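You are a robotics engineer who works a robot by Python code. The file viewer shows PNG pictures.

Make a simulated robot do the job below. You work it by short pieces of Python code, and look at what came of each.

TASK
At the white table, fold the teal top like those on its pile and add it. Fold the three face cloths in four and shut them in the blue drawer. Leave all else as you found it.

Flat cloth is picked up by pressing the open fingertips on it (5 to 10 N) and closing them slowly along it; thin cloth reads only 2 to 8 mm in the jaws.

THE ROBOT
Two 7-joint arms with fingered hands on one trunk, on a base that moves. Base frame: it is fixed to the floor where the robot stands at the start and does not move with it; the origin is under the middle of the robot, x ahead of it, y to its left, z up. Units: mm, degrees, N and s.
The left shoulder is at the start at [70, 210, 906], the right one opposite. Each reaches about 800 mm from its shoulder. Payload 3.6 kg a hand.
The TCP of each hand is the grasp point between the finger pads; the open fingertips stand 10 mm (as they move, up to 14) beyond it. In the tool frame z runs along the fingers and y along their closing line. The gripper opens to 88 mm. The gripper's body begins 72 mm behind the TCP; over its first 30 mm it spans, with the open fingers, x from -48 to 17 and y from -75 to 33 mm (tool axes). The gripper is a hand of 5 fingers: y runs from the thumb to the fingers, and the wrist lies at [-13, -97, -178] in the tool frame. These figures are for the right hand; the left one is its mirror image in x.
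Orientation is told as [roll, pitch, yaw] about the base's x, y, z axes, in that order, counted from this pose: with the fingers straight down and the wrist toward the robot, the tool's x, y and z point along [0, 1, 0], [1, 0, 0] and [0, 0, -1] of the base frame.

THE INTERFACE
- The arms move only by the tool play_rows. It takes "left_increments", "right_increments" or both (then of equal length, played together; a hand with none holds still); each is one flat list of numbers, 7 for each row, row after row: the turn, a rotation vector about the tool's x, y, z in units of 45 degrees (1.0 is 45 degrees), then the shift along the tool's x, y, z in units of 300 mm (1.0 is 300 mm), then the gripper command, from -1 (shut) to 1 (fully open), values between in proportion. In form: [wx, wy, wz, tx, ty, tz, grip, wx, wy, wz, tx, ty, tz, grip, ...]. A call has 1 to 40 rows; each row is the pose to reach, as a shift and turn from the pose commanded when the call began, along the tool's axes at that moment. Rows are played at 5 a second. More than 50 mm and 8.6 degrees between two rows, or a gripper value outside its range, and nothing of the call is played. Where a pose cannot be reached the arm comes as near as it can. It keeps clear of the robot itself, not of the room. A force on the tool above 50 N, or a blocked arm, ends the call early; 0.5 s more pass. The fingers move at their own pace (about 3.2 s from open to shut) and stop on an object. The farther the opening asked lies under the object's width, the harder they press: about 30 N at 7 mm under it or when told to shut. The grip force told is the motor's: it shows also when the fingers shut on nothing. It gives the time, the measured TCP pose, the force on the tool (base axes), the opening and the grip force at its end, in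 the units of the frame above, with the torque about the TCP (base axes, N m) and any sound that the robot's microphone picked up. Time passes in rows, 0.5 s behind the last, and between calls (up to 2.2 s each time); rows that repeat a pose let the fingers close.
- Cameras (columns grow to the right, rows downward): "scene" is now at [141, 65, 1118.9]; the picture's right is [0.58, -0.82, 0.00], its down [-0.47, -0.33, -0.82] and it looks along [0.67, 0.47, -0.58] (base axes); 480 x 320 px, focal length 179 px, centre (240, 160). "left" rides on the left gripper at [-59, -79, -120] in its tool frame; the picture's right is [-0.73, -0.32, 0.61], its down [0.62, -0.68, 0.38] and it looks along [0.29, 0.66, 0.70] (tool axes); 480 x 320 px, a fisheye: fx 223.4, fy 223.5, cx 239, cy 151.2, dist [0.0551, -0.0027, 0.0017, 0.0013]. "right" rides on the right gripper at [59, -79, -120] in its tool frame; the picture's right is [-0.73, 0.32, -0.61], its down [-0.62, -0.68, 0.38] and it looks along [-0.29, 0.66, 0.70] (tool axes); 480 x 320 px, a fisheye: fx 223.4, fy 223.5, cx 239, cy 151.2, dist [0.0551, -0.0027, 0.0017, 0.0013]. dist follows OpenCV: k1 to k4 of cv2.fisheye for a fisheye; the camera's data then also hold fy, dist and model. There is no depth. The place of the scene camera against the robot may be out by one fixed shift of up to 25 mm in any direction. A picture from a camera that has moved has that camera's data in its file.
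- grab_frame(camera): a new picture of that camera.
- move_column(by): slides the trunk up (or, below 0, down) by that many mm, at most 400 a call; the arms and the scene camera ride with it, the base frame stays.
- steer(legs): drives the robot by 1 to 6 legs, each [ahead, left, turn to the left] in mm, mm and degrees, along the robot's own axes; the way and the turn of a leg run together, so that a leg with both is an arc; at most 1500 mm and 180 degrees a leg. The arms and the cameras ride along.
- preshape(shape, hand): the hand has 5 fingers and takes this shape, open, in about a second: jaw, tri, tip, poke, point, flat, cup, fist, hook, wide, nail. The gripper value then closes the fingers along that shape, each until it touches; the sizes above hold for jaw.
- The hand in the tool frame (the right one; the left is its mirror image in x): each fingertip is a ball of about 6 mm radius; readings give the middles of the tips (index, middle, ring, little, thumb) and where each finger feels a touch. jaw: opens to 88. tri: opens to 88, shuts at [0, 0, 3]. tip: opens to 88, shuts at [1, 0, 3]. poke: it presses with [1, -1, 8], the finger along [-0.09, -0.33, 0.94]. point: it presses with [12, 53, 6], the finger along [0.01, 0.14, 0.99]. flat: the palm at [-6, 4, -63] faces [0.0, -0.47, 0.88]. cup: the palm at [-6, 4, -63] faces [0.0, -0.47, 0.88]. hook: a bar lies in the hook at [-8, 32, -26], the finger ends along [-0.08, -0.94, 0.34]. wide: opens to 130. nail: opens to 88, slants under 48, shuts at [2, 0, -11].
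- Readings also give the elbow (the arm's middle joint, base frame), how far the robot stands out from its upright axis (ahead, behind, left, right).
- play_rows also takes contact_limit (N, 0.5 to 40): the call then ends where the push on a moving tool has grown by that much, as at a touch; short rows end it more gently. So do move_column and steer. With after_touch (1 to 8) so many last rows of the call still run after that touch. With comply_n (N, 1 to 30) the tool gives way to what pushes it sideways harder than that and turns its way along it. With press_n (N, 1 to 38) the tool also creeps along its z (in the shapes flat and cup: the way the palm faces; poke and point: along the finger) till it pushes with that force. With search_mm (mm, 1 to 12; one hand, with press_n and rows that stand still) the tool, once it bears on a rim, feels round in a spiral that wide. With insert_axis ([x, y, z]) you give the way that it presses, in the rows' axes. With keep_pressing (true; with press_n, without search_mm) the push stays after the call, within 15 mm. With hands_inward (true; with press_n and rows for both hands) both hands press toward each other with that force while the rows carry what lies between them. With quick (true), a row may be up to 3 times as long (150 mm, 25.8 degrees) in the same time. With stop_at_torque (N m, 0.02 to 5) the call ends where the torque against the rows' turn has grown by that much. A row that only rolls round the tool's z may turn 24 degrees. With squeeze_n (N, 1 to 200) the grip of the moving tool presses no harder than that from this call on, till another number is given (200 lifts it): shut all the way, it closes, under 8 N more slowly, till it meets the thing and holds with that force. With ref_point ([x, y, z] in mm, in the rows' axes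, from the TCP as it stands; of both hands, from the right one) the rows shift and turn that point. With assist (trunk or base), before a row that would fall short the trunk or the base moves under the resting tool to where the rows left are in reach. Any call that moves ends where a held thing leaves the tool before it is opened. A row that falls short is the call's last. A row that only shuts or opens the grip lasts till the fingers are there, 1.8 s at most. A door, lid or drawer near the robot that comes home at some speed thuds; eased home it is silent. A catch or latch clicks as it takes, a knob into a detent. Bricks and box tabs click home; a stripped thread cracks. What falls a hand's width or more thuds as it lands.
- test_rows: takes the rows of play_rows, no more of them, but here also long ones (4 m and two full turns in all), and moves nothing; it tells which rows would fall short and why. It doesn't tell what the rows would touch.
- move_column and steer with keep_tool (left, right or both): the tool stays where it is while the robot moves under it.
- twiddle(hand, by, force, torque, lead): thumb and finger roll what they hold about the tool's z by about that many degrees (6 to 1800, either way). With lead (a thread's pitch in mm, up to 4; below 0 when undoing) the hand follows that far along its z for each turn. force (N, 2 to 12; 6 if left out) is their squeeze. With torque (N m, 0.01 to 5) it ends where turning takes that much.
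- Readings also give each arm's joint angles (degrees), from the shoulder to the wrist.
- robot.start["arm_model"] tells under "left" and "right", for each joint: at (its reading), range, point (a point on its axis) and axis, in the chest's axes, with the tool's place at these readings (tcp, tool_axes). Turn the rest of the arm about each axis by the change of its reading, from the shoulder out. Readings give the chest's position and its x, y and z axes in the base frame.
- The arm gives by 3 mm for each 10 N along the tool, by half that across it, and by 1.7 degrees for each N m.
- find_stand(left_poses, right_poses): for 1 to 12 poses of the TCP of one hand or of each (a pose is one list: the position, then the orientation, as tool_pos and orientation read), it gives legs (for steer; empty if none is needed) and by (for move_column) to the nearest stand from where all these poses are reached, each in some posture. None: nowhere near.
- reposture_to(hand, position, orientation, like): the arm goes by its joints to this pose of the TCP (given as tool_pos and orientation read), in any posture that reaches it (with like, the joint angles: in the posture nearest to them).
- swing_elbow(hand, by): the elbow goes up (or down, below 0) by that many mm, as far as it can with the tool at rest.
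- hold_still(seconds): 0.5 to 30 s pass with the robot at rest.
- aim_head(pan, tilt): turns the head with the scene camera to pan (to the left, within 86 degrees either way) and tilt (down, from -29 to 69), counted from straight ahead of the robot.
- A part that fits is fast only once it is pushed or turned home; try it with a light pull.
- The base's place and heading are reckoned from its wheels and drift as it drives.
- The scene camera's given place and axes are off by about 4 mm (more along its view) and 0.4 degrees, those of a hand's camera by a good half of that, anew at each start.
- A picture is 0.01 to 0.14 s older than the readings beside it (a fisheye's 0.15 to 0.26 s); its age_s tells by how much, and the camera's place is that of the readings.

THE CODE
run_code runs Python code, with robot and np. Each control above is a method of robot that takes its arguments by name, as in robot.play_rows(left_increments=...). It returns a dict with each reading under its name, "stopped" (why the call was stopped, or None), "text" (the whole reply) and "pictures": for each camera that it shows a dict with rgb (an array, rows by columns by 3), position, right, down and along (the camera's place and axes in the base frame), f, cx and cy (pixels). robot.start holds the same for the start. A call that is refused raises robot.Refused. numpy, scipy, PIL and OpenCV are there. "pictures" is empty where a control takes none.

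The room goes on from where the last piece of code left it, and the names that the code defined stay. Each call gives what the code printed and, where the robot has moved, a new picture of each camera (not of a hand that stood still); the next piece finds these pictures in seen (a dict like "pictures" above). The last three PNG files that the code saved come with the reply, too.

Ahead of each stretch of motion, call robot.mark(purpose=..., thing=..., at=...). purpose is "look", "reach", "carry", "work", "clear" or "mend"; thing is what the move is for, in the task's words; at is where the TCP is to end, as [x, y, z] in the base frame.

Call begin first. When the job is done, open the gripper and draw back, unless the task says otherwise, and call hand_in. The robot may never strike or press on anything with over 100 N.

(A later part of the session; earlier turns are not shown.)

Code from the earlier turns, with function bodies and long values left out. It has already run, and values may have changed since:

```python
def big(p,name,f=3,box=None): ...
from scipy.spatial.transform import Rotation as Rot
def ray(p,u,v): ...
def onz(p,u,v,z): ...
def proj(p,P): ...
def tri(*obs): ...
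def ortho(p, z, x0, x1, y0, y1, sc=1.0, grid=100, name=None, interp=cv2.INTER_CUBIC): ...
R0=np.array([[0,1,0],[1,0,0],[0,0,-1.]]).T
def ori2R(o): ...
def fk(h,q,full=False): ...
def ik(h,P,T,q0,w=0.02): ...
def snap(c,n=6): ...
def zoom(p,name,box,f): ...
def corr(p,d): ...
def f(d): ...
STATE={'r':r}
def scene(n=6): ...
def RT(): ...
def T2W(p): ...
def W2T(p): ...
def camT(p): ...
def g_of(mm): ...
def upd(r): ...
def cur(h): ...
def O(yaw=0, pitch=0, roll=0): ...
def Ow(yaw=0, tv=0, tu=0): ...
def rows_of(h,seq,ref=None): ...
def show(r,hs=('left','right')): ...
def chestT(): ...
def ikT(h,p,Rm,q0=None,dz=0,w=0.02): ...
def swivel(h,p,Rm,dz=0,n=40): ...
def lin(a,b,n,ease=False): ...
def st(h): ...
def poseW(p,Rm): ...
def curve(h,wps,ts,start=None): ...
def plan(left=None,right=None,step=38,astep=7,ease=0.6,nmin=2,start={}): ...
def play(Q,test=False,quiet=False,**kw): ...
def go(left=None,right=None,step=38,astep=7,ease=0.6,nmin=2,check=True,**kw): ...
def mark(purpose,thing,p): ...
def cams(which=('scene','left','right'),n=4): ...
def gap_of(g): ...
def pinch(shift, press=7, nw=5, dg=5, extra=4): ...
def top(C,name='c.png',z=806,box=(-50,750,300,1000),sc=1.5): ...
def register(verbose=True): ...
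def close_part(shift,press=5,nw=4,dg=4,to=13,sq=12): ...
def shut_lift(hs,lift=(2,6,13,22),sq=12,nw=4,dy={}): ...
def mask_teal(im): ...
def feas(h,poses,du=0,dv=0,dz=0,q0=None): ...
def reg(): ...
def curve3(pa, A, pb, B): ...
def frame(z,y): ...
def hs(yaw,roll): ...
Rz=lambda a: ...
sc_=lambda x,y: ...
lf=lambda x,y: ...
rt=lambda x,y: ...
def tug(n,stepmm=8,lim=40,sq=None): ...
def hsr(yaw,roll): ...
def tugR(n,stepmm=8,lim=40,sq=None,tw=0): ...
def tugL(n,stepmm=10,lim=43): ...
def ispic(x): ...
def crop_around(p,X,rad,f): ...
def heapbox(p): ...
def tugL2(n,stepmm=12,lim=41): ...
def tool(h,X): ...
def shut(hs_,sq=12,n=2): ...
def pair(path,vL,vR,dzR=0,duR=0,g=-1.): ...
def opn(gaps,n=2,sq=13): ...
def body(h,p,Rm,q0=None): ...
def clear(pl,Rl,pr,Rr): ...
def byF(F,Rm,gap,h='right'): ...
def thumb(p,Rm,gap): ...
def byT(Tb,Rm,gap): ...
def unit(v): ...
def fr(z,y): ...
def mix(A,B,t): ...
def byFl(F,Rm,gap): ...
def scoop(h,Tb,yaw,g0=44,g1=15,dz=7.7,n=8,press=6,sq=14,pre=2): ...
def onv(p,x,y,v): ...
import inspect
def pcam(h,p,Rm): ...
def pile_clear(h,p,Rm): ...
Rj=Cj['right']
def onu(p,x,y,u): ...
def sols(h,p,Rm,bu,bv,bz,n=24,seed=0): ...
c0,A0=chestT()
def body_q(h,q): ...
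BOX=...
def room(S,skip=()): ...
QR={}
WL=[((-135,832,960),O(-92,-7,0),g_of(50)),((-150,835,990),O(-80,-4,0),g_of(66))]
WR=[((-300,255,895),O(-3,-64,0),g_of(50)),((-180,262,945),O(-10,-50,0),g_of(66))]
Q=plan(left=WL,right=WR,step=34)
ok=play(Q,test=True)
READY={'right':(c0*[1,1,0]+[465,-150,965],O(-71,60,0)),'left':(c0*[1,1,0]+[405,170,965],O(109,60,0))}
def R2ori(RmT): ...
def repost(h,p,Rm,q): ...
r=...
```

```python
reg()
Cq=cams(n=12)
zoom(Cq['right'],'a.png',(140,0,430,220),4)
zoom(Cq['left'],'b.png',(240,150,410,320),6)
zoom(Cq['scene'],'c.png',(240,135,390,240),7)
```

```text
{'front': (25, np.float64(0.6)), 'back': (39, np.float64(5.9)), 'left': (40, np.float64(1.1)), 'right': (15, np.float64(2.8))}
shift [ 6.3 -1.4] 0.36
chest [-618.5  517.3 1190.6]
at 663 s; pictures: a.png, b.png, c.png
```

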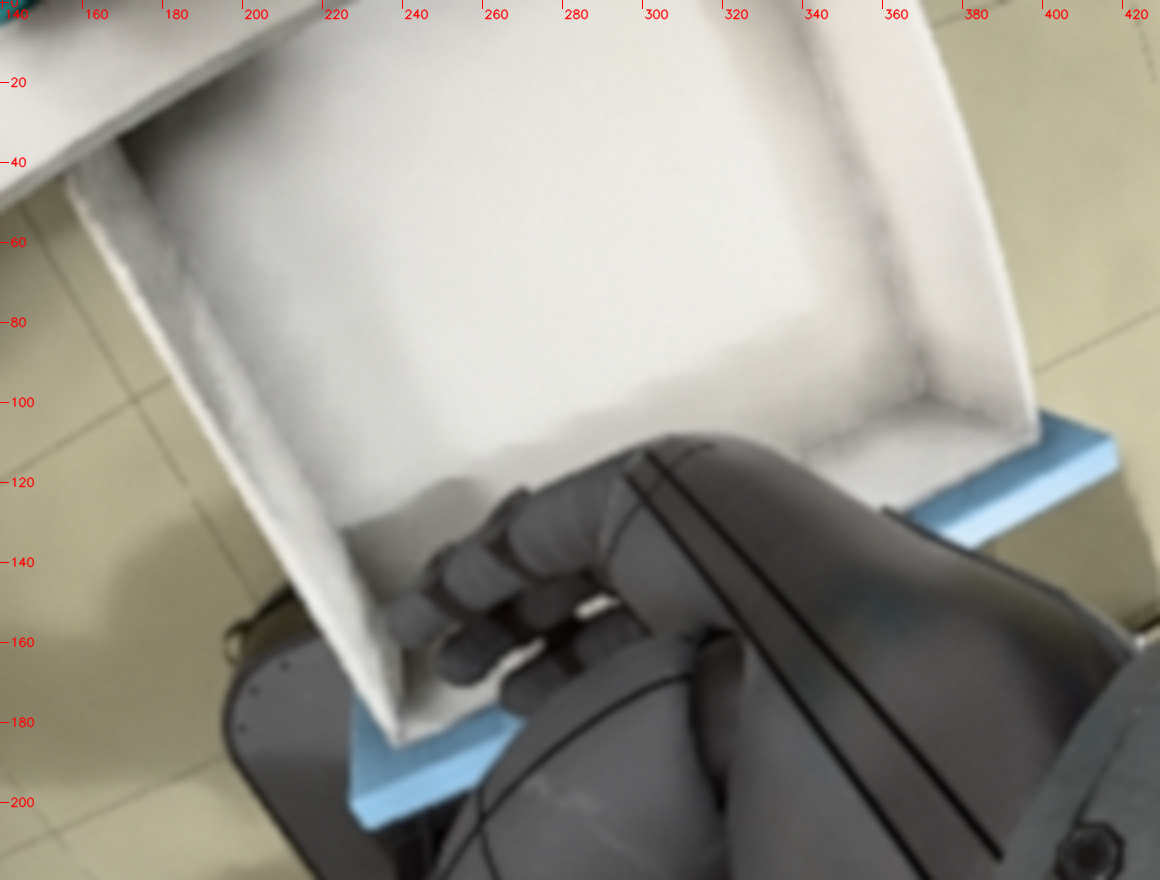

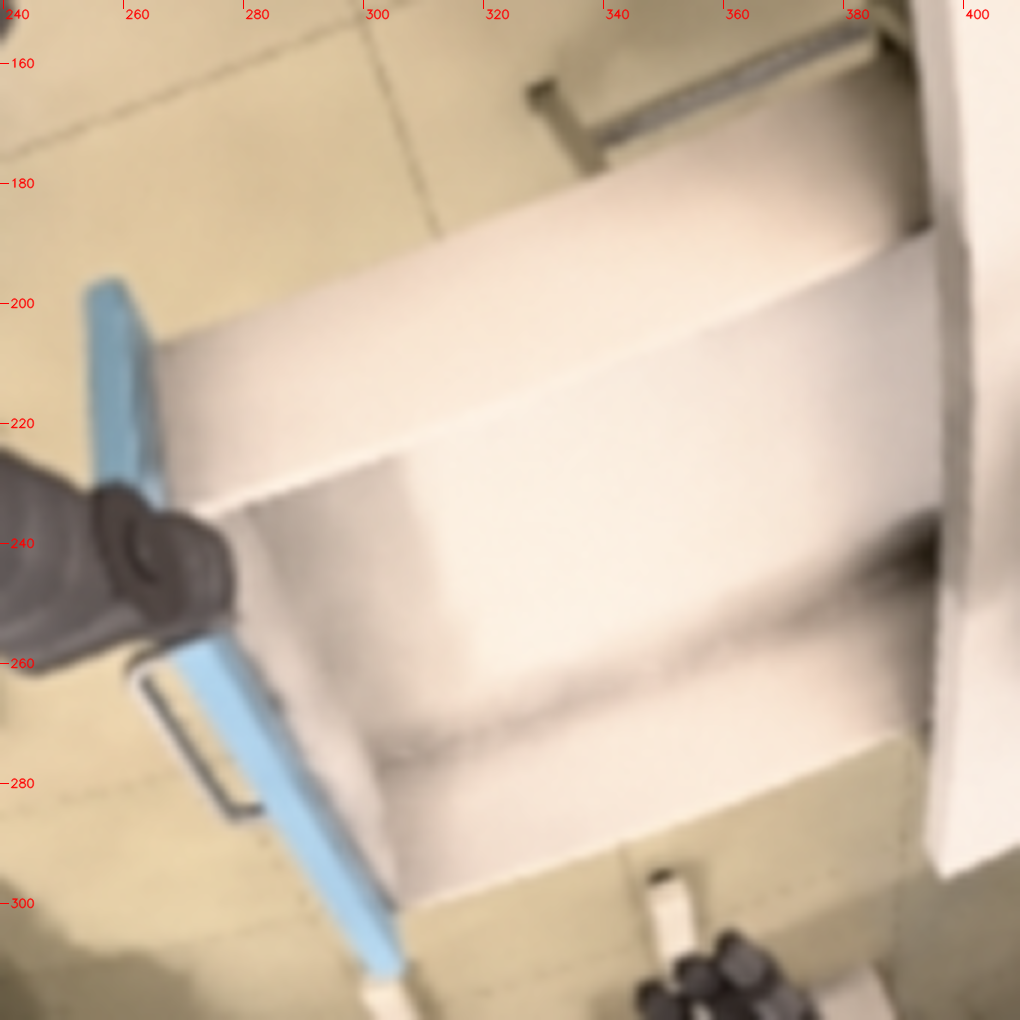

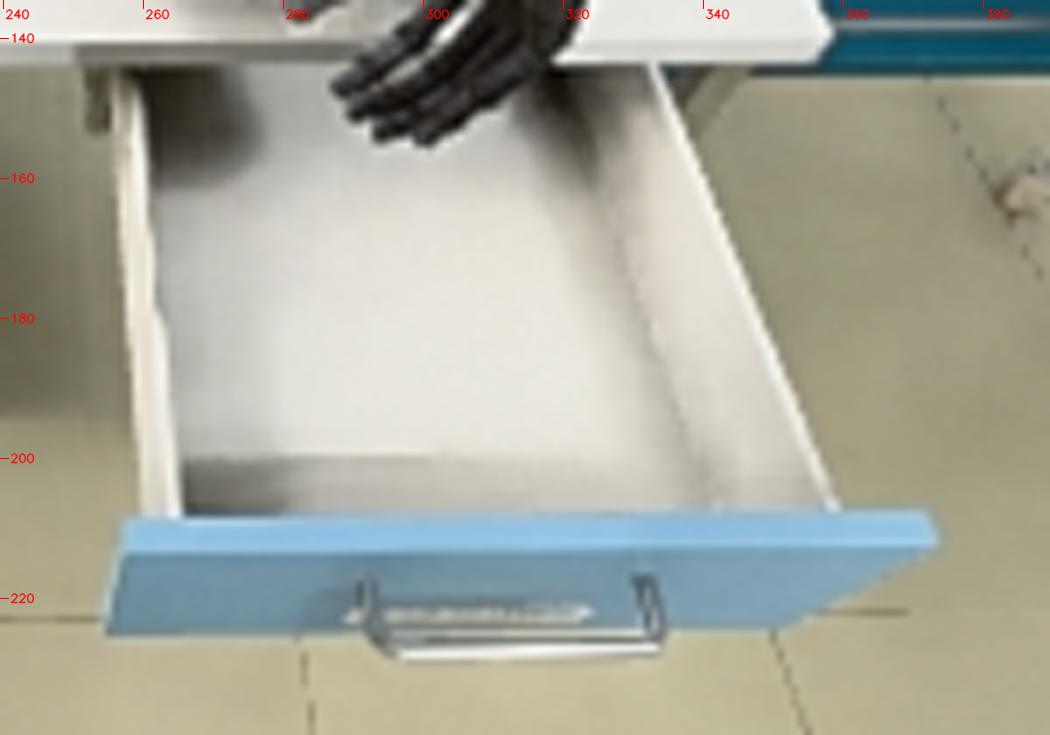

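```python
Rq=Cq['right'];Lq=Cq['left'];Sq=Cq['scene']
print('floor front right',tri((Rq,370.5,99),(Lq,302.5,277)))
print('rim front right (outer)',tri((Rq,399,109),(Lq,306,301.5)))
print('panel top right back',tri((Rq,417.5,108.5),(Sq,371.5,207.5)))
print('panel top left back',tri((Rq,227,200),(Sq,257.5,208.5)))
print('right wall rim',[x for x in curve3(Rq,[(372,5),(383,40),(393,80)],Sq,[(333.5,143.5),(359.5,207)])])
print('left wall rim',[x for x in curve3(Rq,[(158,48),(190,104),(228,168)],Lq,[(394,188),(350,206),(305,224.5),(268,236)])])
print('floor right',[x for x in curve3(Rq,[(343,15),(355,45),(365,75)],Lq,[(302.5,277),(330,268),(360,256),(385,246)])])
print('floor left',[onz(Rq,*px,655) for px in [(176,48),(200,97),(227,140)]])
print('left bottom outer',[onv(Lq,*px,416) for px in [(266,206.5),(330,183),(380,162)]])
print('table edge',onz(Rq,160,37,800),onz(Rq,200,11,800))
```

```text
floor front right (array([-274.5,   88.8,  653.6]), [4.7, 4.7])
rim front right (outer) (array([-280.2,   80.2,  742.2]), [3.9, 3.9])
panel top right back (array([-286.2,   53.3,  770.6]), [1.4, 1.4])
panel top left back (array([-281.9,  442.4,  768.1]), [1.2, 1.2])
right wall rim [(array([-87.9, 110. , 797.3]), 0.0), (array([-191.8,  -63.3,  548.5]), 0.1), (array([-143.2,  212.7,  940.7]), 1.9)]
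left wall rim [(array([ -5.4, 414.7, 741.4]), 0.6), (array([-108.7,  416.6,  739.5]), 0.8), (array([-238.8,  417.9,  740.6]), 0.7)]
floor right [(array([-90.3,  75.9, 640.6]), 0.3), (array([-159.1,   75.4,  641.3]), 0.9), (array([-227.6,   76.5,  642. ]), 0.1)]
floor left [array([ -5.9, 407. , 655. ]), array([-112.6,  414.5,  655. ]), array([-217.8,  411.2,  655. ])]
left bottom outer [array([-276.7,  416. ,  632.8]), array([-103.4,  416. ,  637. ]), array([ 37.8, 416. , 639.6])]
table edge [ -6.2 389.8 800. ] [ -4.3 329.3 800. ]
at 663 s; pictures: none, as the robot has not moved
```

```python
c0,A0=chestT();tgt=np.array([-290,700,c0[2]]);dT=tgt-c0
BOX['drawer']=((-335,50,615),(0,445,772))
rr=STATE['r']
for t in np.linspace(0,1,7):
    print([room([(x+dT*t,r_) for x,r_ in body_q(h,np.array(rr[h+'_joint angles']))[0]]) for h in ('left','right')])
d=A0.T@dT;yaw=np.degrees(np.arctan2(A0[1,0],A0[0,0]));print(d,yaw)
mark('reach','three face cloths',cur('right')[0]+dT)
r=upd(robot.steer(legs=[[float(d[0]),float(d[1]),0]]));print(r['stopped']);reg();show(r,('left','right'))
Cr=cams(n=12)
zoom(Cr['right'],'a.png',(0,0,480,320),2.5)
zoom(Cr['left'],'b.png',(0,0,480,320),2.5)
zoom(Cr['scene'],'c.png',(190,120,290,220),9)
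```

```text
[(240, 'table'), (148, 'drawer')]
[(189, 'stack'), (129, 'pile')]
[(136, 'stack'), (84, 'pile')]
[(85, 'stack'), (61, 'pile')]
[(44, 'stack'), (71, 'pile')]
[(49, 'stack'), (83, 'pile')]
[(74, 'stack'), (62, 'stack')]
[325.  188.8   0.8] -1.0699754231037133
None
{'front': (23, np.float64(9.3)), 'back': (26, np.float64(-0.4)), 'left': (35, np.float64(-5.8)), 'right': (28, np.float64(9.5))}
shift [-5.2 -6.8] -0.12
chest [-289.9  703.4 1190.6]
l [114.1 871.2 965.6] [0.49999999999999434, 60.00000000000001, 116.79999999999998] F [-5.4  0.1  2.5] gap 66.1 0.0 q [57, 74, -65, 132, -95, 68, -15]
r [172.2 551.2 965.3] [-1.2722218725854067e-14, 59.999999999999986, -63.3] F [ 1.4 -0.5 -1.9] gap 68.0 0.2 q [80, 54, -86, 101, -76, 77, -66]
t 666.4 chest z 1190.6 stops so far: 2, the hardest at 67 N
at 666 s; pictures: scene, right, left, a.png, b.png, c.png
```

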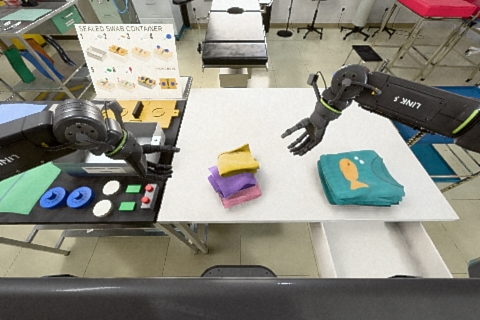

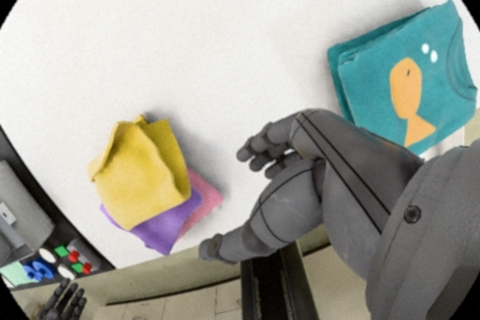

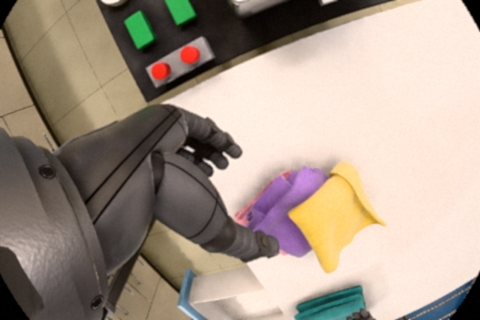

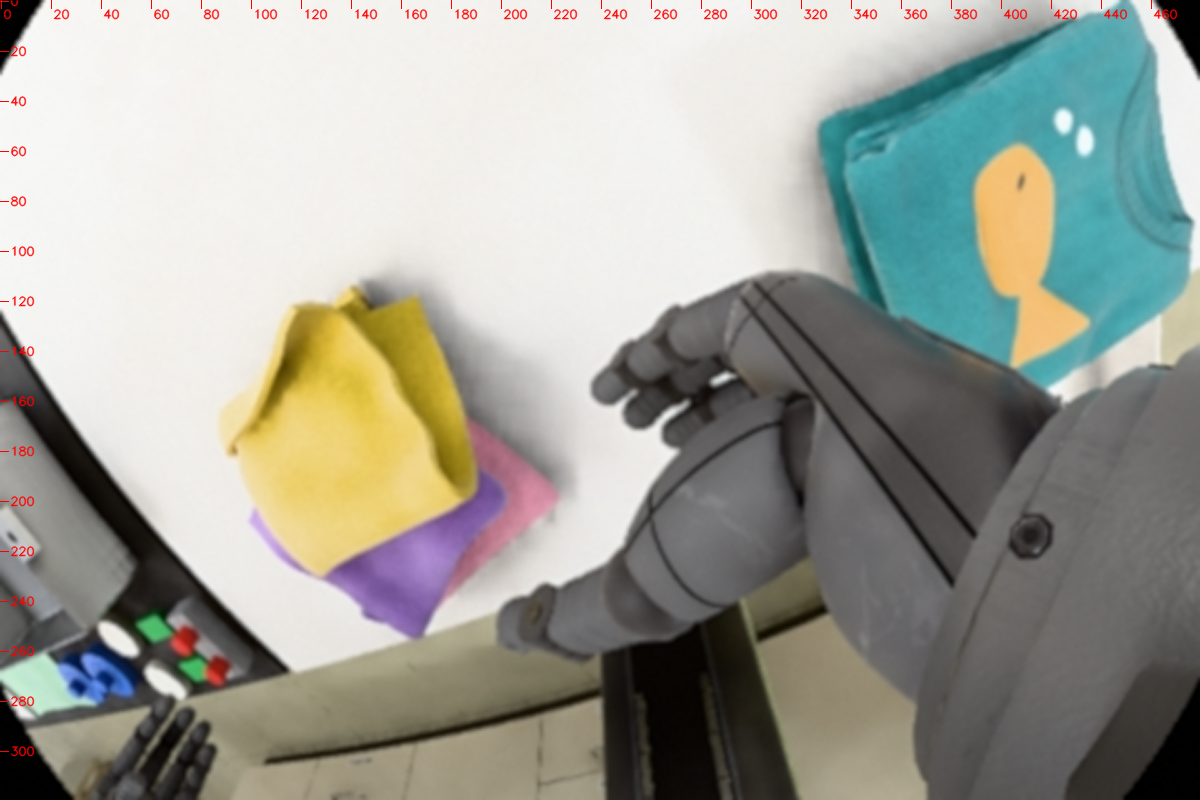

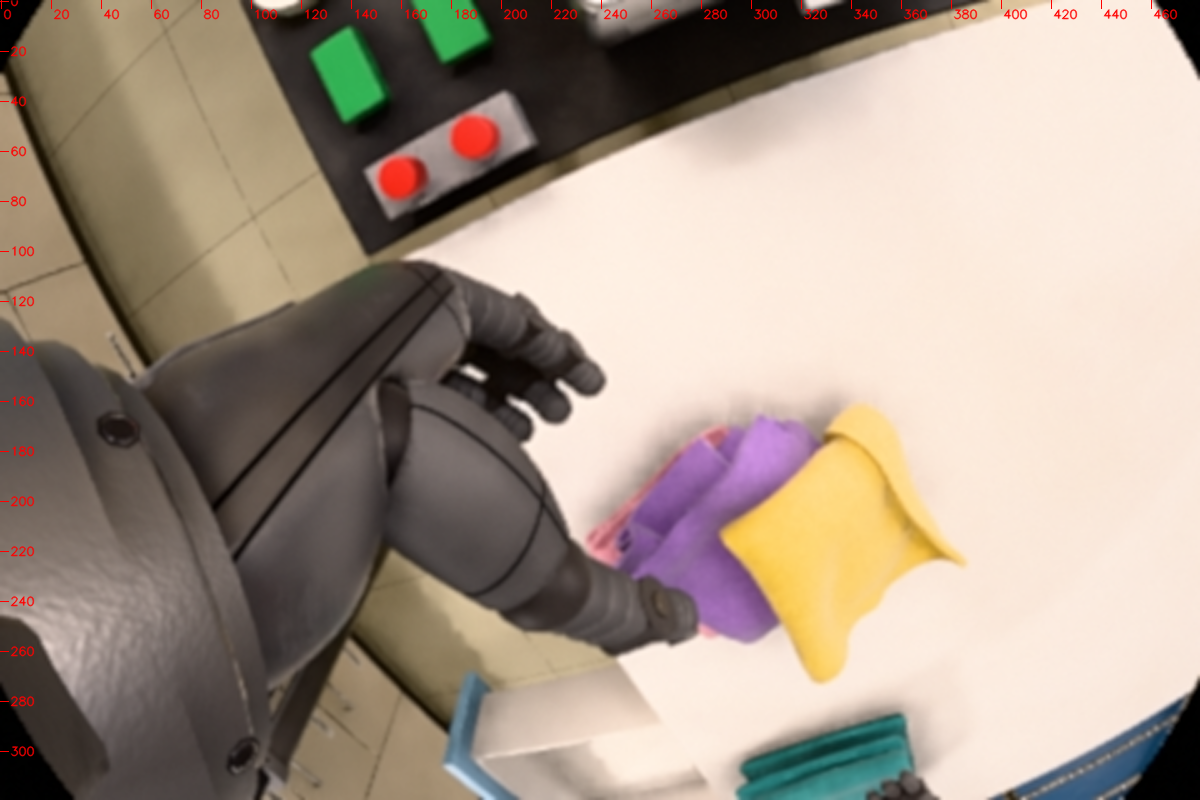

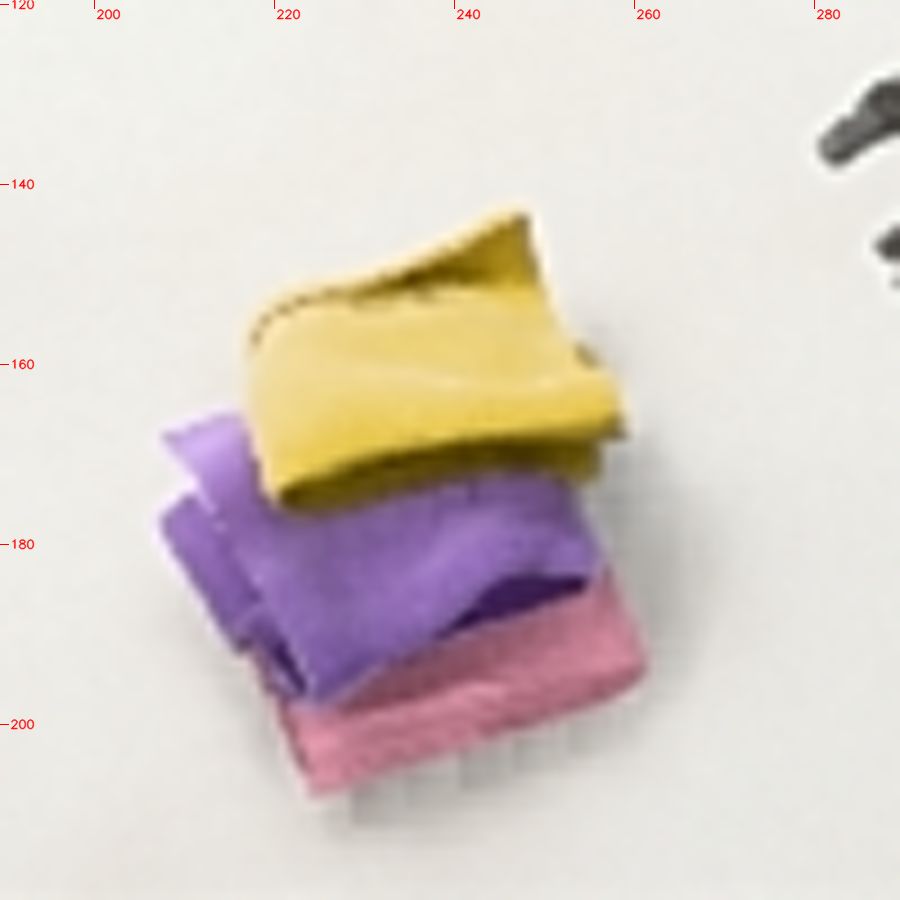

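```python
zoom(Cr['right'],'a.png',(80,100,240,265),6)
zoom(Cr['left'],'b.png',(225,150,395,280),6)
Rr_=Cr['right'];Lr=Cr['left'];Sr=Cr['scene']
print('pink NR',tri((Rr_,222,198),(Sr,261,193.5)))
print('pink NL',tri((Lr,235,217),(Sr,224.5,207.5)))
print('kink',tri((Rr_,127,229),(Lr,288,214),(Sr,220,174)))
print('tube',tri((Rr_,188,197),(Lr,328,272),(Sr,258,165)))
print('C1',tri((Rr_,117,121.5),(Lr,385,225),(Sr,247.5,143)))
print('C2',onz(Rr_,166,118,804),'C3',onz(Rr_,142,114,810))
print('purple FL',tri((Rr_,99,207),(Lr,303,167),(Sr,207.5,167)))
```

```text
pink NR (array([ 81.5, 617.6, 812.6]), [0.5, 0.5])
pink NL (array([ 35.5, 737.2, 810.6]), [0.3, 0.3])
kink (array([125.6, 752.5, 865.2]), [1.5, 2.8, 2.2])
tube (array([146. , 625.9, 885.8]), [2.8, 1.2, 2.6])
C1 (array([257.2, 655.9, 864.2]), [0.8, 0.9, 1.0])
C2 [226.2 625.2 804. ] C3 [248.5 649.6 810. ]
purple FL (array([167.4, 797.7, 839.9]), [2.1, 4.0, 3.1])
at 666 s; pictures: a.png, b.png
```

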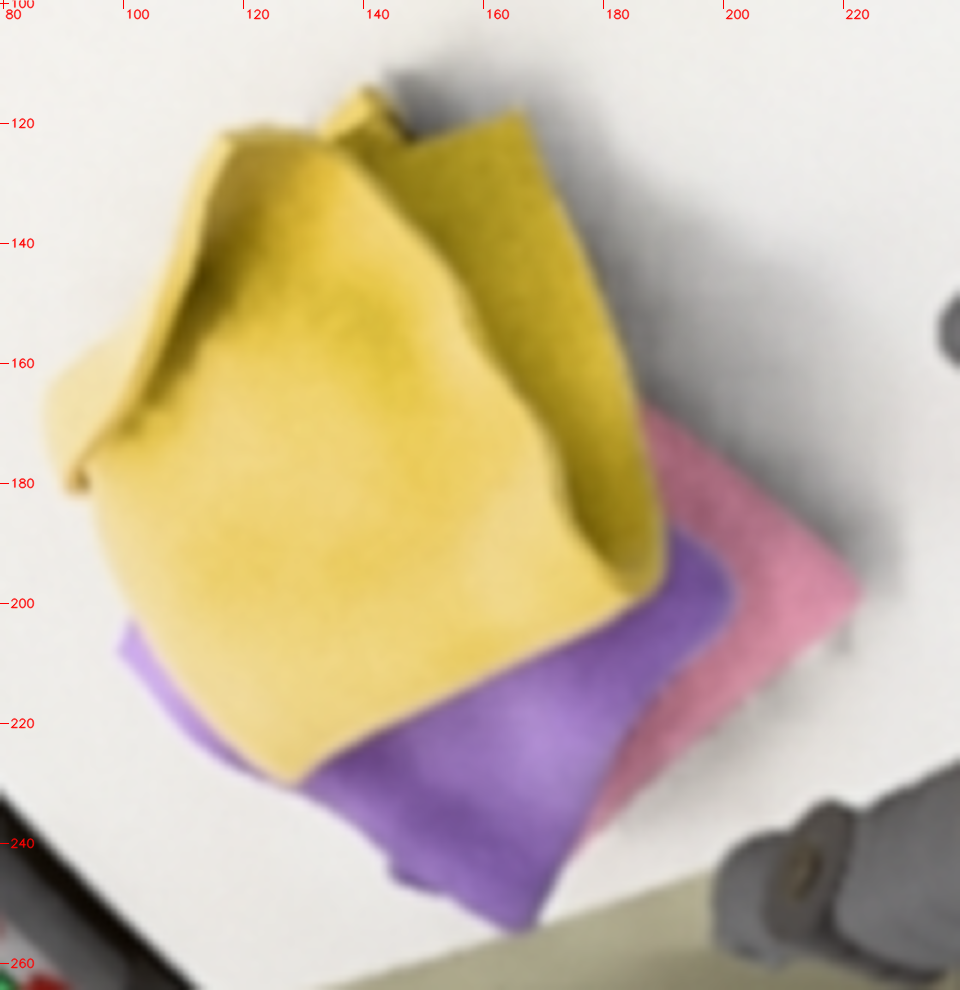

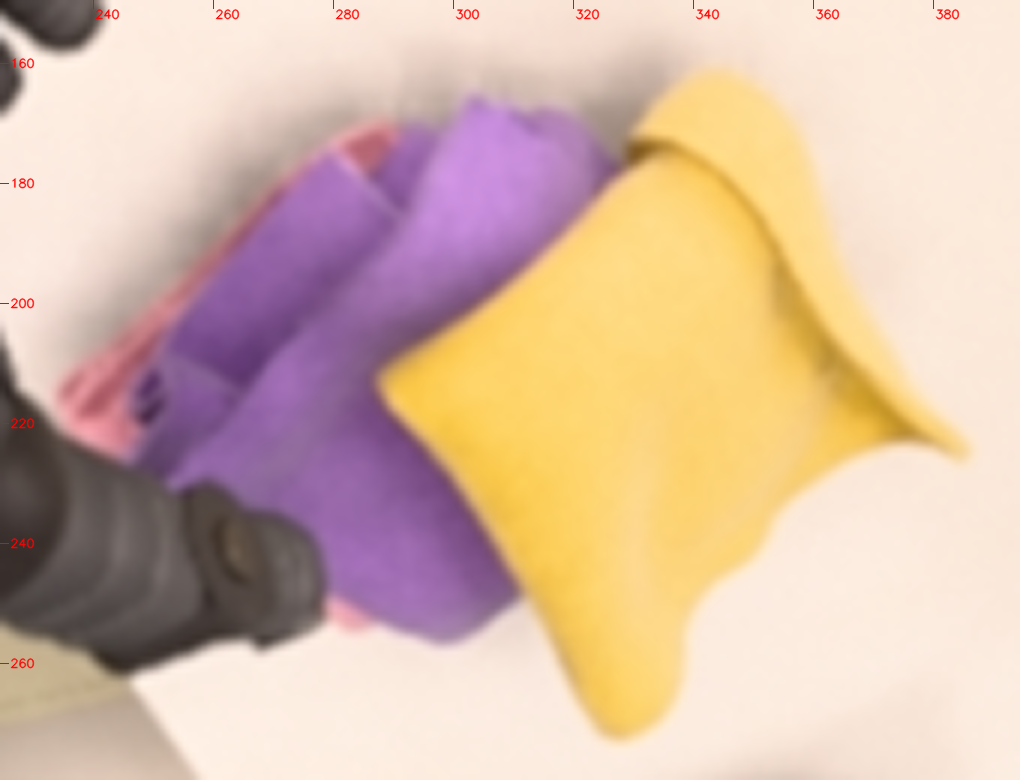

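```python
Os=np.array([81.5,617.6,0]);an=np.radians(21);es=np.array([np.cos(an),np.sin(an),0]);et=np.array([-np.sin(an),np.cos(an),0])
def ST_(X): X=np.array(X,float)-Os;return np.array([X@es,X@et,X[2]]).round(0)
def TS(s,t,z): return Os+es*s+et*t+[0,0,z]
print('pink right',[ST_(onz(Rr_,*px,812)) for px in [(222,198),(205,180),(187,166)]])
print('pink left',[ST_(onz(Lr,*px,804)) for px in [(234,214),(250,199),(262,187),(272,177),(282,171),(290,170)]])
print('purple low layer',[(ST_(X),e) for X,e in curve3(Lr,[(255,200),(268,185),(279,174)],Sr,[(216,191),(211,184),(207.5,177)])])
print('purple top layer',[(ST_(X),e) for X,e in curve3(Lr,[(255,227),(275,204),(290,190),(298,175),(303,166)],Sr,[(224,196),(217,184),(212,174),(207.5,167)])])
print('yellow droop edge',[(ST_(X),e) for X,e in curve3(Rr_,[(190,190),(188,175),(185,160),(178,141),(166,118)],Rj,[(148,165),(150,190),(155,215),(165,240),(179,260.5)])])
print('yellow top edge',[(ST_(X),e) for X,e in curve3(Rr_,[(183,198),(173,184),(170,171),(157,150),(145,133),(135,123)],Lr,[(328,272),(337,264),(339,252),(350,242),(356,232),(370,223)])])
print('yellow near side',[(ST_(X),e) for X,e in curve3(Rr_,[(130,229),(145,220),(165,210),(183,201)],Lr,[(288,214),(300,230),(312,250),(321,269)])])
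print('yellow fold side',[(ST_(X),e) for X,e in curve3(Lr,[(295,207),(310,196),(323,182)],Sr,[(220,174),(218,166),(217,157)])])
print('corners',ST_((125.6,752.5,865)),ST_((146,625.9,886)),ST_((257,656,864)),ST_((226,625,804)),ST_((248.5,649.6,810)),ST_((167.4,797.7,840)))
```

```text
pink right [array([  0.,   1., 812.]), array([ 39.,  -8., 812.]), array([ 73.,  -9., 812.])]
pink left [array([ -1., 130., 804.]), array([ 40., 134., 804.]), array([ 68., 137., 804.]), array([ 91., 139., 804.]), array([109., 136., 804.]), array([118., 129., 804.])]
purple low layer [(array([ 56., 138., 827.]), 1.8), (array([ 84., 143., 822.]), 0.0), (array([108., 146., 824.]), 0.1)]
purple top layer [(array([ 38., 124., 860.]), 0.1), (array([ 80., 128., 850.]), 0.1), (array([110., 131., 851.]), 0.0), (array([128., 132., 836.]), 0.0), (array([140., 133., 827.]), 0.1)]
yellow droop edge [(array([ 62., -18., 869.]), 2.0), (array([ 72., -25., 858.]), 0.1), (array([ 85., -32., 844.]), 0.1), (array([106., -38., 824.]), 0.2), (array([138., -44., 802.]), 0.0)]
yellow top edge [(array([ 65., -14., 888.]), 0.1), (array([ 83., -17., 881.]), 0.1), (array([ 93., -17., 863.]), 0.2), (array([121., -23., 850.]), 0.0), (array([145., -27., 842.]), 0.1), (array([160., -29., 842.]), 2.5)]
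yellow near side [(array([ 87., 110., 862.]), 0.3), (array([ 79.,  68., 870.]), 0.0), (array([ 69.,  27., 875.]), 0.0), (array([ 59.,  -0., 875.]), 0.0)]
yellow fold side [(array([ 98., 107., 854.]), 0.0), (array([122., 104., 852.]), 0.0), (array([147., 100., 840.]), 0.1)]
corners [ 90. 110. 865.] [ 63. -15. 886.] [178. -27. 864.] [138. -45. 804.] [167. -30. 810.] [145. 137. 840.]
at 666 s; pictures: none, as the robot has not moved
```

```python
gp=80;PT=67
RRt=O(-72,PT,0);RLt=O(96,PT,0)
pR=byF(TS(90,-62,812),RRt,gp,'right');pL=byF(TS(114,166,812),RLt,gp,'left')
WR=[(pR+[3,-10,55],O(-72,64,0),g_of(gp)),(pR,RRt,g_of(gp))]
WL=[(pL+[-3,12,55],O(100,64,0),g_of(gp)),(pL,RLt,g_of(gp))]
print(pR,pL,feas('right',[w[:2] for w in WR]),feas('left',[w[:2] for w in WL]))
print([room(body('right',*w[:2])[0],('stack','table')) for w in WR],[room(body('left',*w[:2])[0],('stack','table')) for w in WL])
print([ST_(pR+RRt@np.array(f)) for f in [(5,46,2),(-9,46,3),(-23,46,0),(-36,45,-16),(0,-46,1)]])
print([ST_(pL+RLt@np.array(f)) for f in [(-5,46,2),(9,46,3),(23,46,0),(36,45,-16),(0,-46,1)]])
Q=plan(left=WL,right=WR,step=24);ok=play(Q,test=True)
```

```text
[185.  606.9 855.1] [132.  798.7 855.1] [(0, 0, 93, 11), (0, 0, 87, 17)] [(0, 0, 123, 18), (0, 0, 115, 25)]
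[(105, 'pile'), (86, 'pile')] [(101, 'box'), (81, 'box')]
[array([ 97., -63., 812.]), array([ 83., -62., 812.]), array([ 69., -64., 813.]), array([ 55., -77., 820.]), array([ 94., -28., 897.])]
[array([121., 165., 812.]), array([107., 168., 812.]), array([ 94., 174., 813.]), array([ 86., 192., 820.]), array([107., 133., 897.])]
TEST 6 ['every row is in reach']
at 666 s; pictures: scene
```

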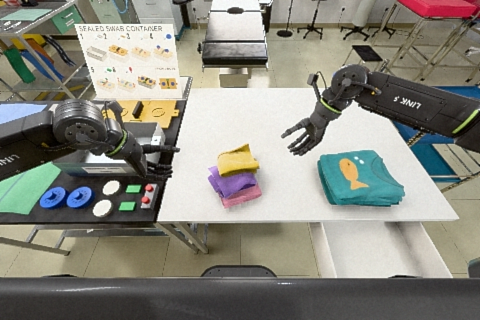

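```python
mark('reach','three face cloths',pR)
r=play(Q)
def tipsST(h,r):
    p,R_=cur(h);return [ST_(p+R_@np.array(f)).tolist() for f in r[h+'_fingertips']]
print(tipsST('right',r));print(tipsST('left',r))
Cs=cams(n=10)
zoom(Cs['right'],'a.png',(40,60,320,300),4)
zoom(Cs['left'],'b.png',(180,90,440,310),4)
zoom(Cs['scene'],'c.png',(150,110,320,230),6)
```

```text
l [131.9 798.3 854.9] [-0.09999999999999377, 66.9, 103.8] F [-6.6 -1.2  3.2] gap 81.2 0.1 q [47, 57, -72, 116, -104, 56, -31]
r [185.1 606.8 854.6] [0.10000000000001286, 67.19999999999999, -63.999999999999986] F [ 1.6 -0.2 -1.7] gap 81.2 0.0 q [71, 43, -95, 88, -73, 60, -74]
t 668.1 chest z 1189.2 left joints allow a turn about the tool's z of: [210.0, -310.0] | right joints allow a turn about the tool's z of: [40.0, -80.0] | stops so far: 2, the hardest at 67 N
[[97.0, -61.0, 812.0], [83.0, -61.0, 811.0], [68.0, -64.0, 812.0], [55.0, -77.0, 818.0], [94.0, -28.0, 896.0]]
[[120.0, 164.0, 811.0], [106.0, 167.0, 811.0], [93.0, 175.0, 813.0], [86.0, 190.0, 818.0], [107.0, 131.0, 897.0]]
at 668 s; pictures: scene, right, left, a.png, b.png, c.png
```

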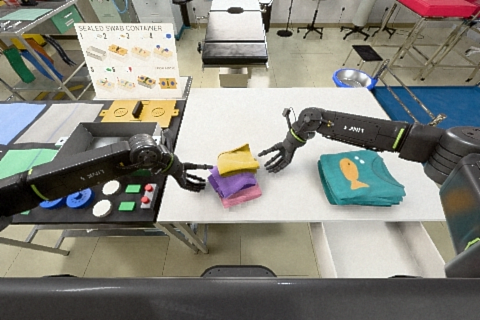

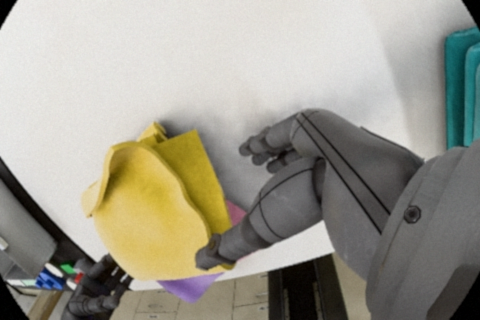

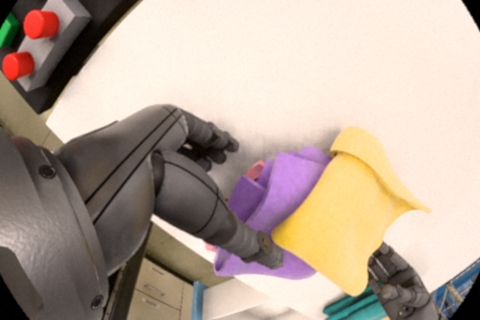

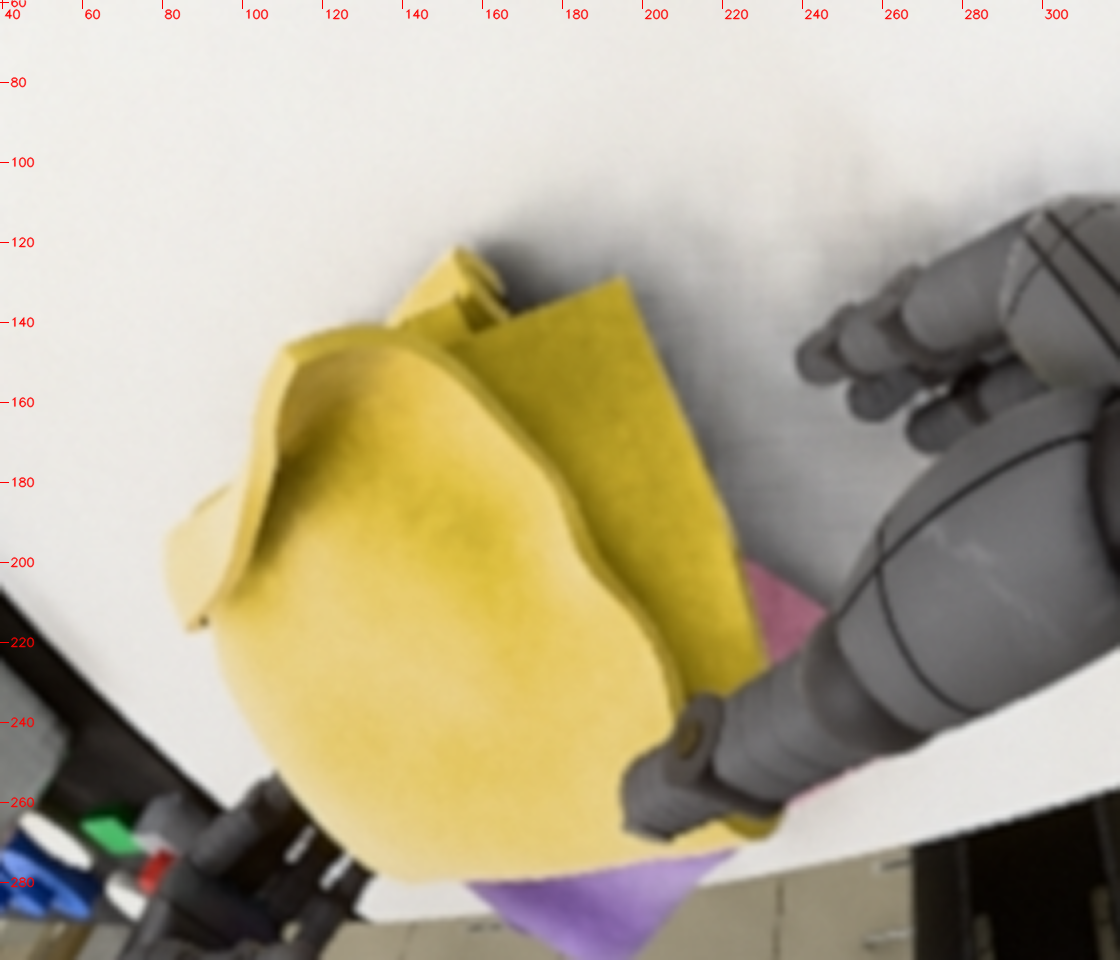

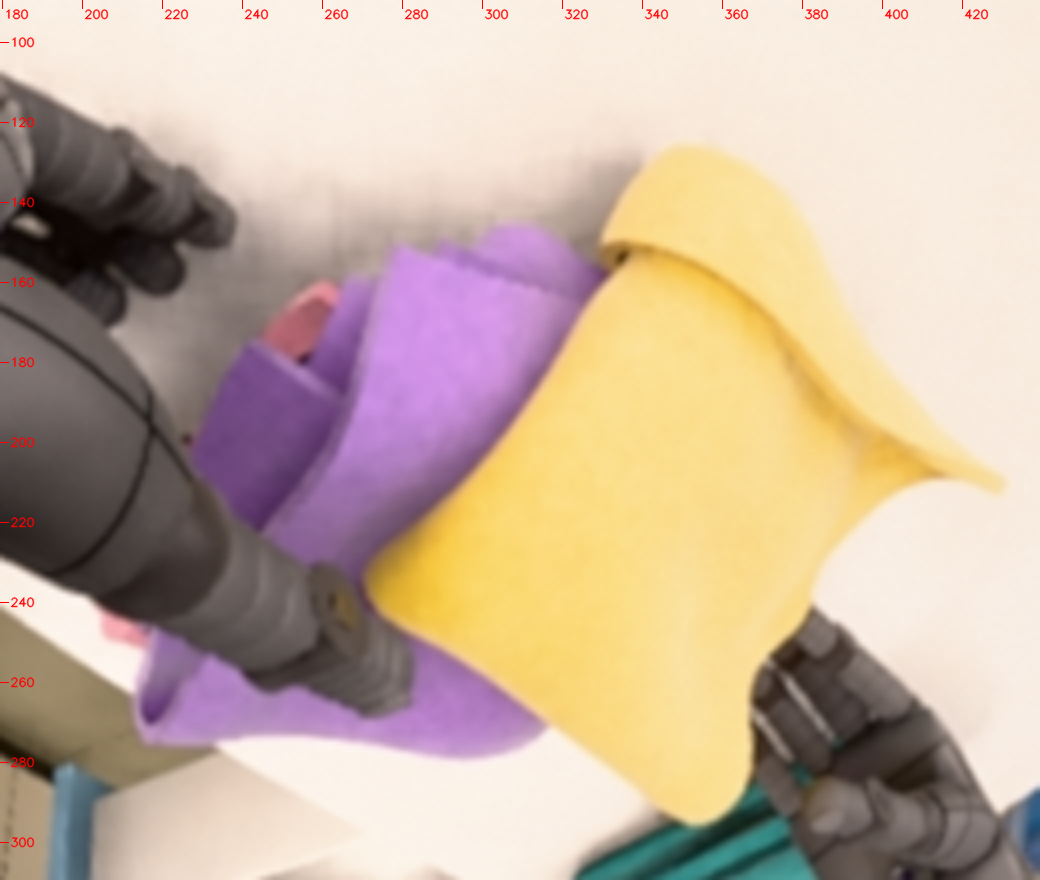

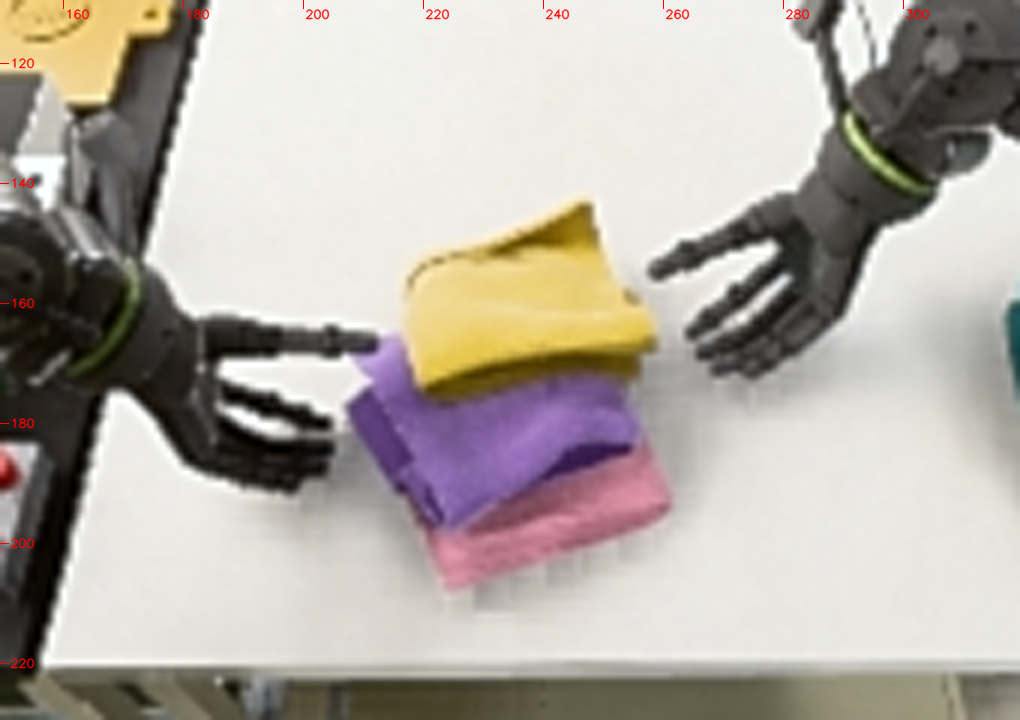

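```python
def both(sR,tR,sL,tL,z,gp,pt=PT,yR=-72,yL=96,zL=None):
    a=O(yR,pt,0);b=O(yL,pt,0)
    return (byF(TS(sL,tL,z if zL is None else zL),b,gp,'left'),b,g_of(gp)),(byF(TS(sR,tR,z),a,gp,'right'),a,g_of(gp))
Ws=[both(90,-40,110,157,808.3,78),both(90,-18,108,147,807.2,74),both(90,2,108,127,807.2,72)]
mark('reach','three face cloths',Ws[-1][1][0])
r=go(left=[w[0] for w in Ws],right=[w[1] for w in Ws],step=8,ease=0.3)
print(tipsST('right',r));print(tipsST('left',r))
Ct=cams(n=10)
zoom(Ct['right'],'a.png',(80,80,330,310),4)
zoom(Ct['left'],'b.png',(170,90,420,310),4)
zoom(Ct['scene'],'c.png',(180,130,290,220),9)
```

```text
TEST 8 ['every row is in reach']
l [140.8 762.9 848. ] [0.4000000000000069, 66.9, 104.2] F [-7.5  1.2  8. ] gap 70.0 0.1 q [48, 50, -73, 113, -107, 58, -27]
r [162.8 665.2 847.1] [0.10000000000000014, 66.90000000000003, -64.09999999999998] F [ 1.7 -0.8 -2.4] gap 54.9 1.9 q [72, 37, -98, 93, -78, 55, -63]
t 670.5 chest z 1190.8 left_touch: [-, [9.2, 55.2, -6.6], -, -, -] | left joints allow a turn about the tool's z of: [210.0, -360.0] | right joints allow a turn about the tool's z of: [50.0, -60.0] | stops so far: 2, the hardest at 67 N
[[97.0, 4.0, 812.0], [83.0, 6.0, 815.0], [69.0, 3.0, 816.0], [55.0, -6.0, 819.0], [93.0, 29.0, 872.0]]
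[[116.0, 126.0, 809.0], [103.0, 130.0, 810.0], [90.0, 137.0, 809.0], [81.0, 151.0, 813.0], [103.0, 97.0, 886.0]]
at 671 s; pictures: scene, right, left, a.png, b.png, c.png
```

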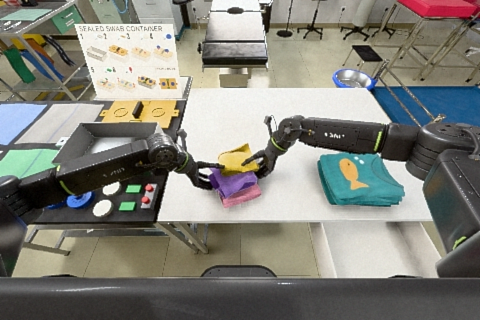

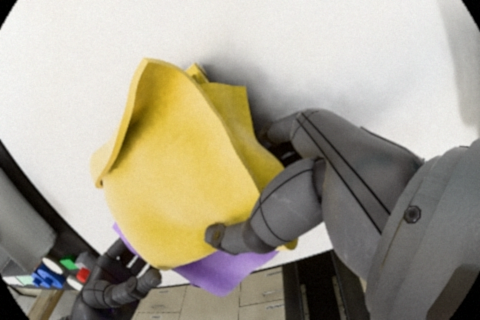

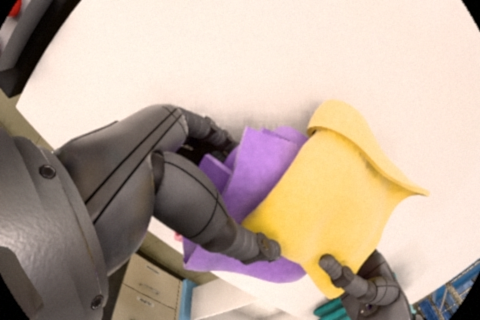

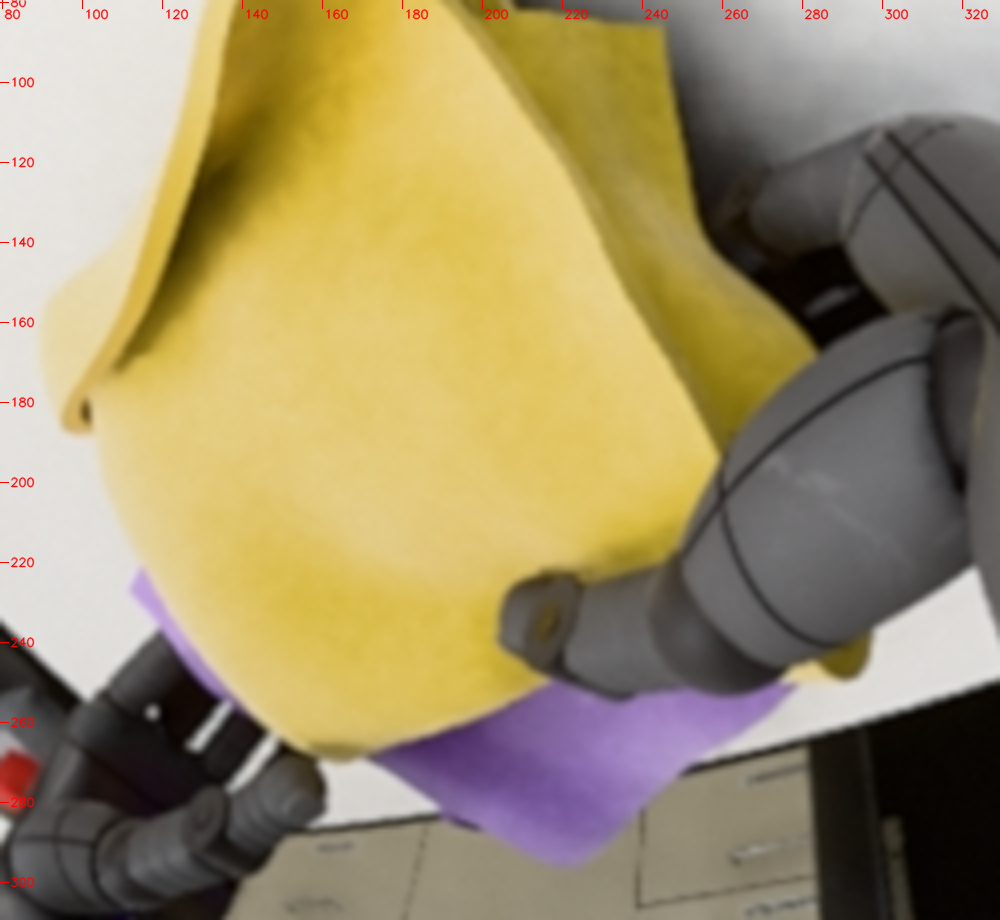

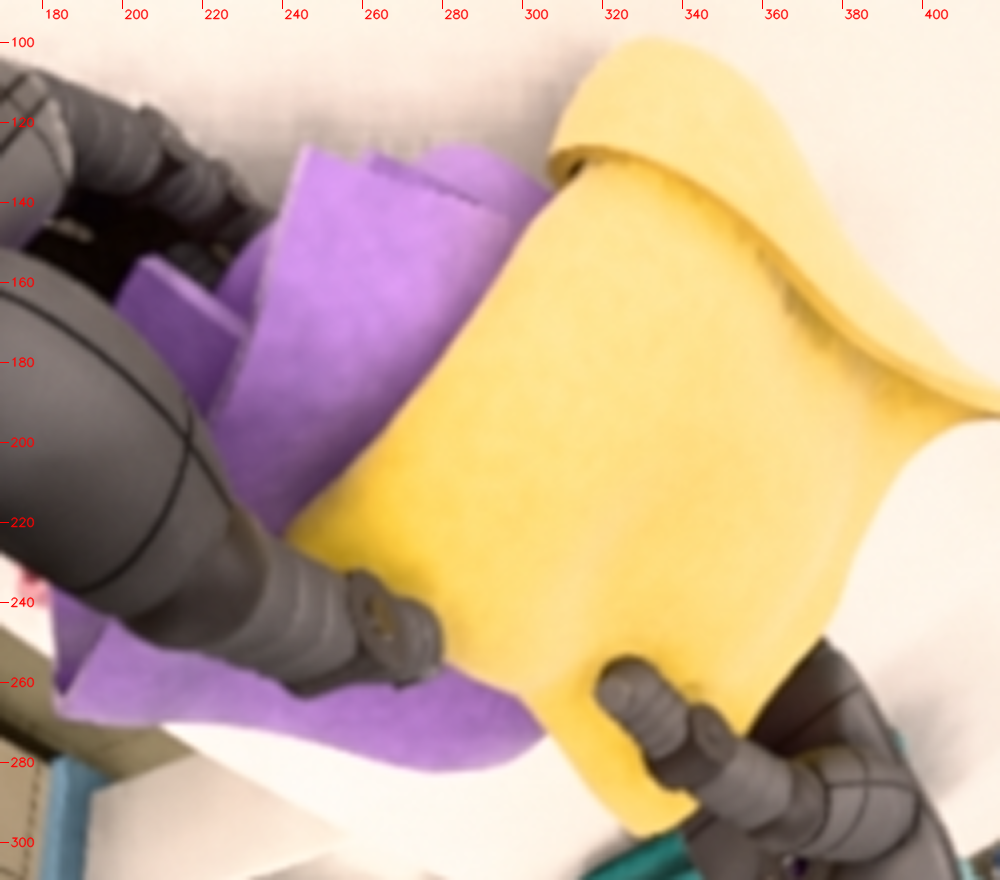

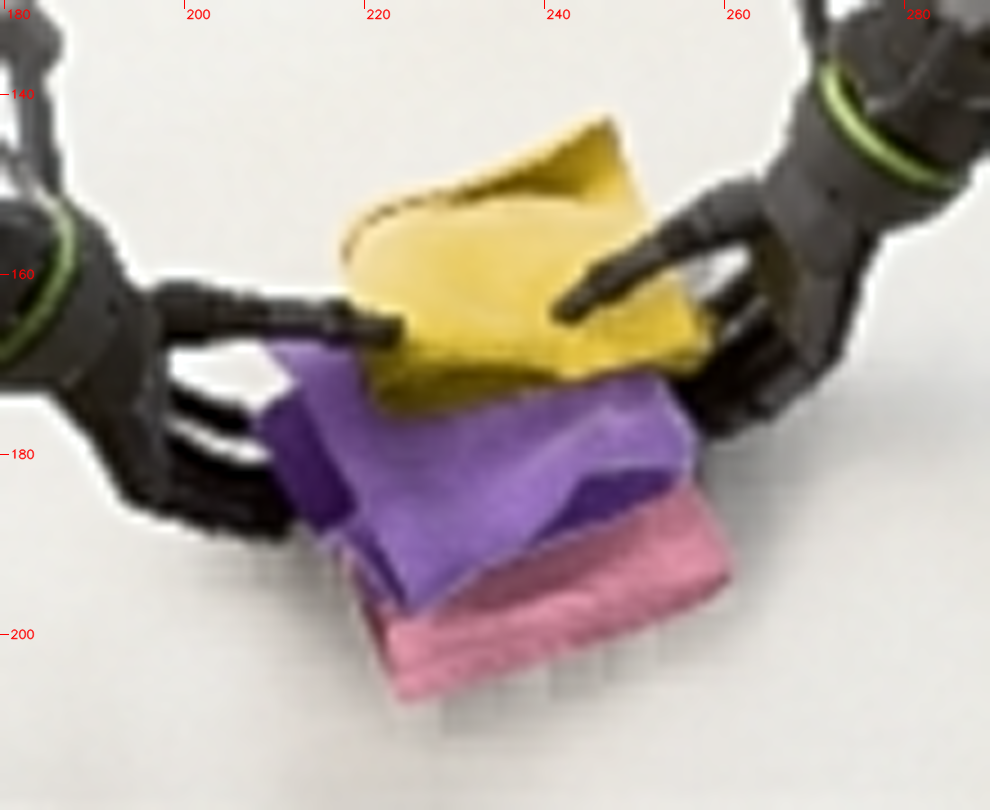

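```python
def bright(p,gam=.5):
    q=dict(p);q['rgb']=(255*(p['rgb']/255.)**gam).astype(np.uint8);return q
Ct=cams(n=24)
zoom(bright(Ct['scene']),'a.png',(195,150,280,212),13)
zoom(bright(Ct['left'],.4),'b.png',(165,110,265,210),9)
zoom(bright(Ct['right'],.4),'c.png',(230,100,320,200),9)
```

```text
at 671 s; pictures: a.png, b.png, c.png
```

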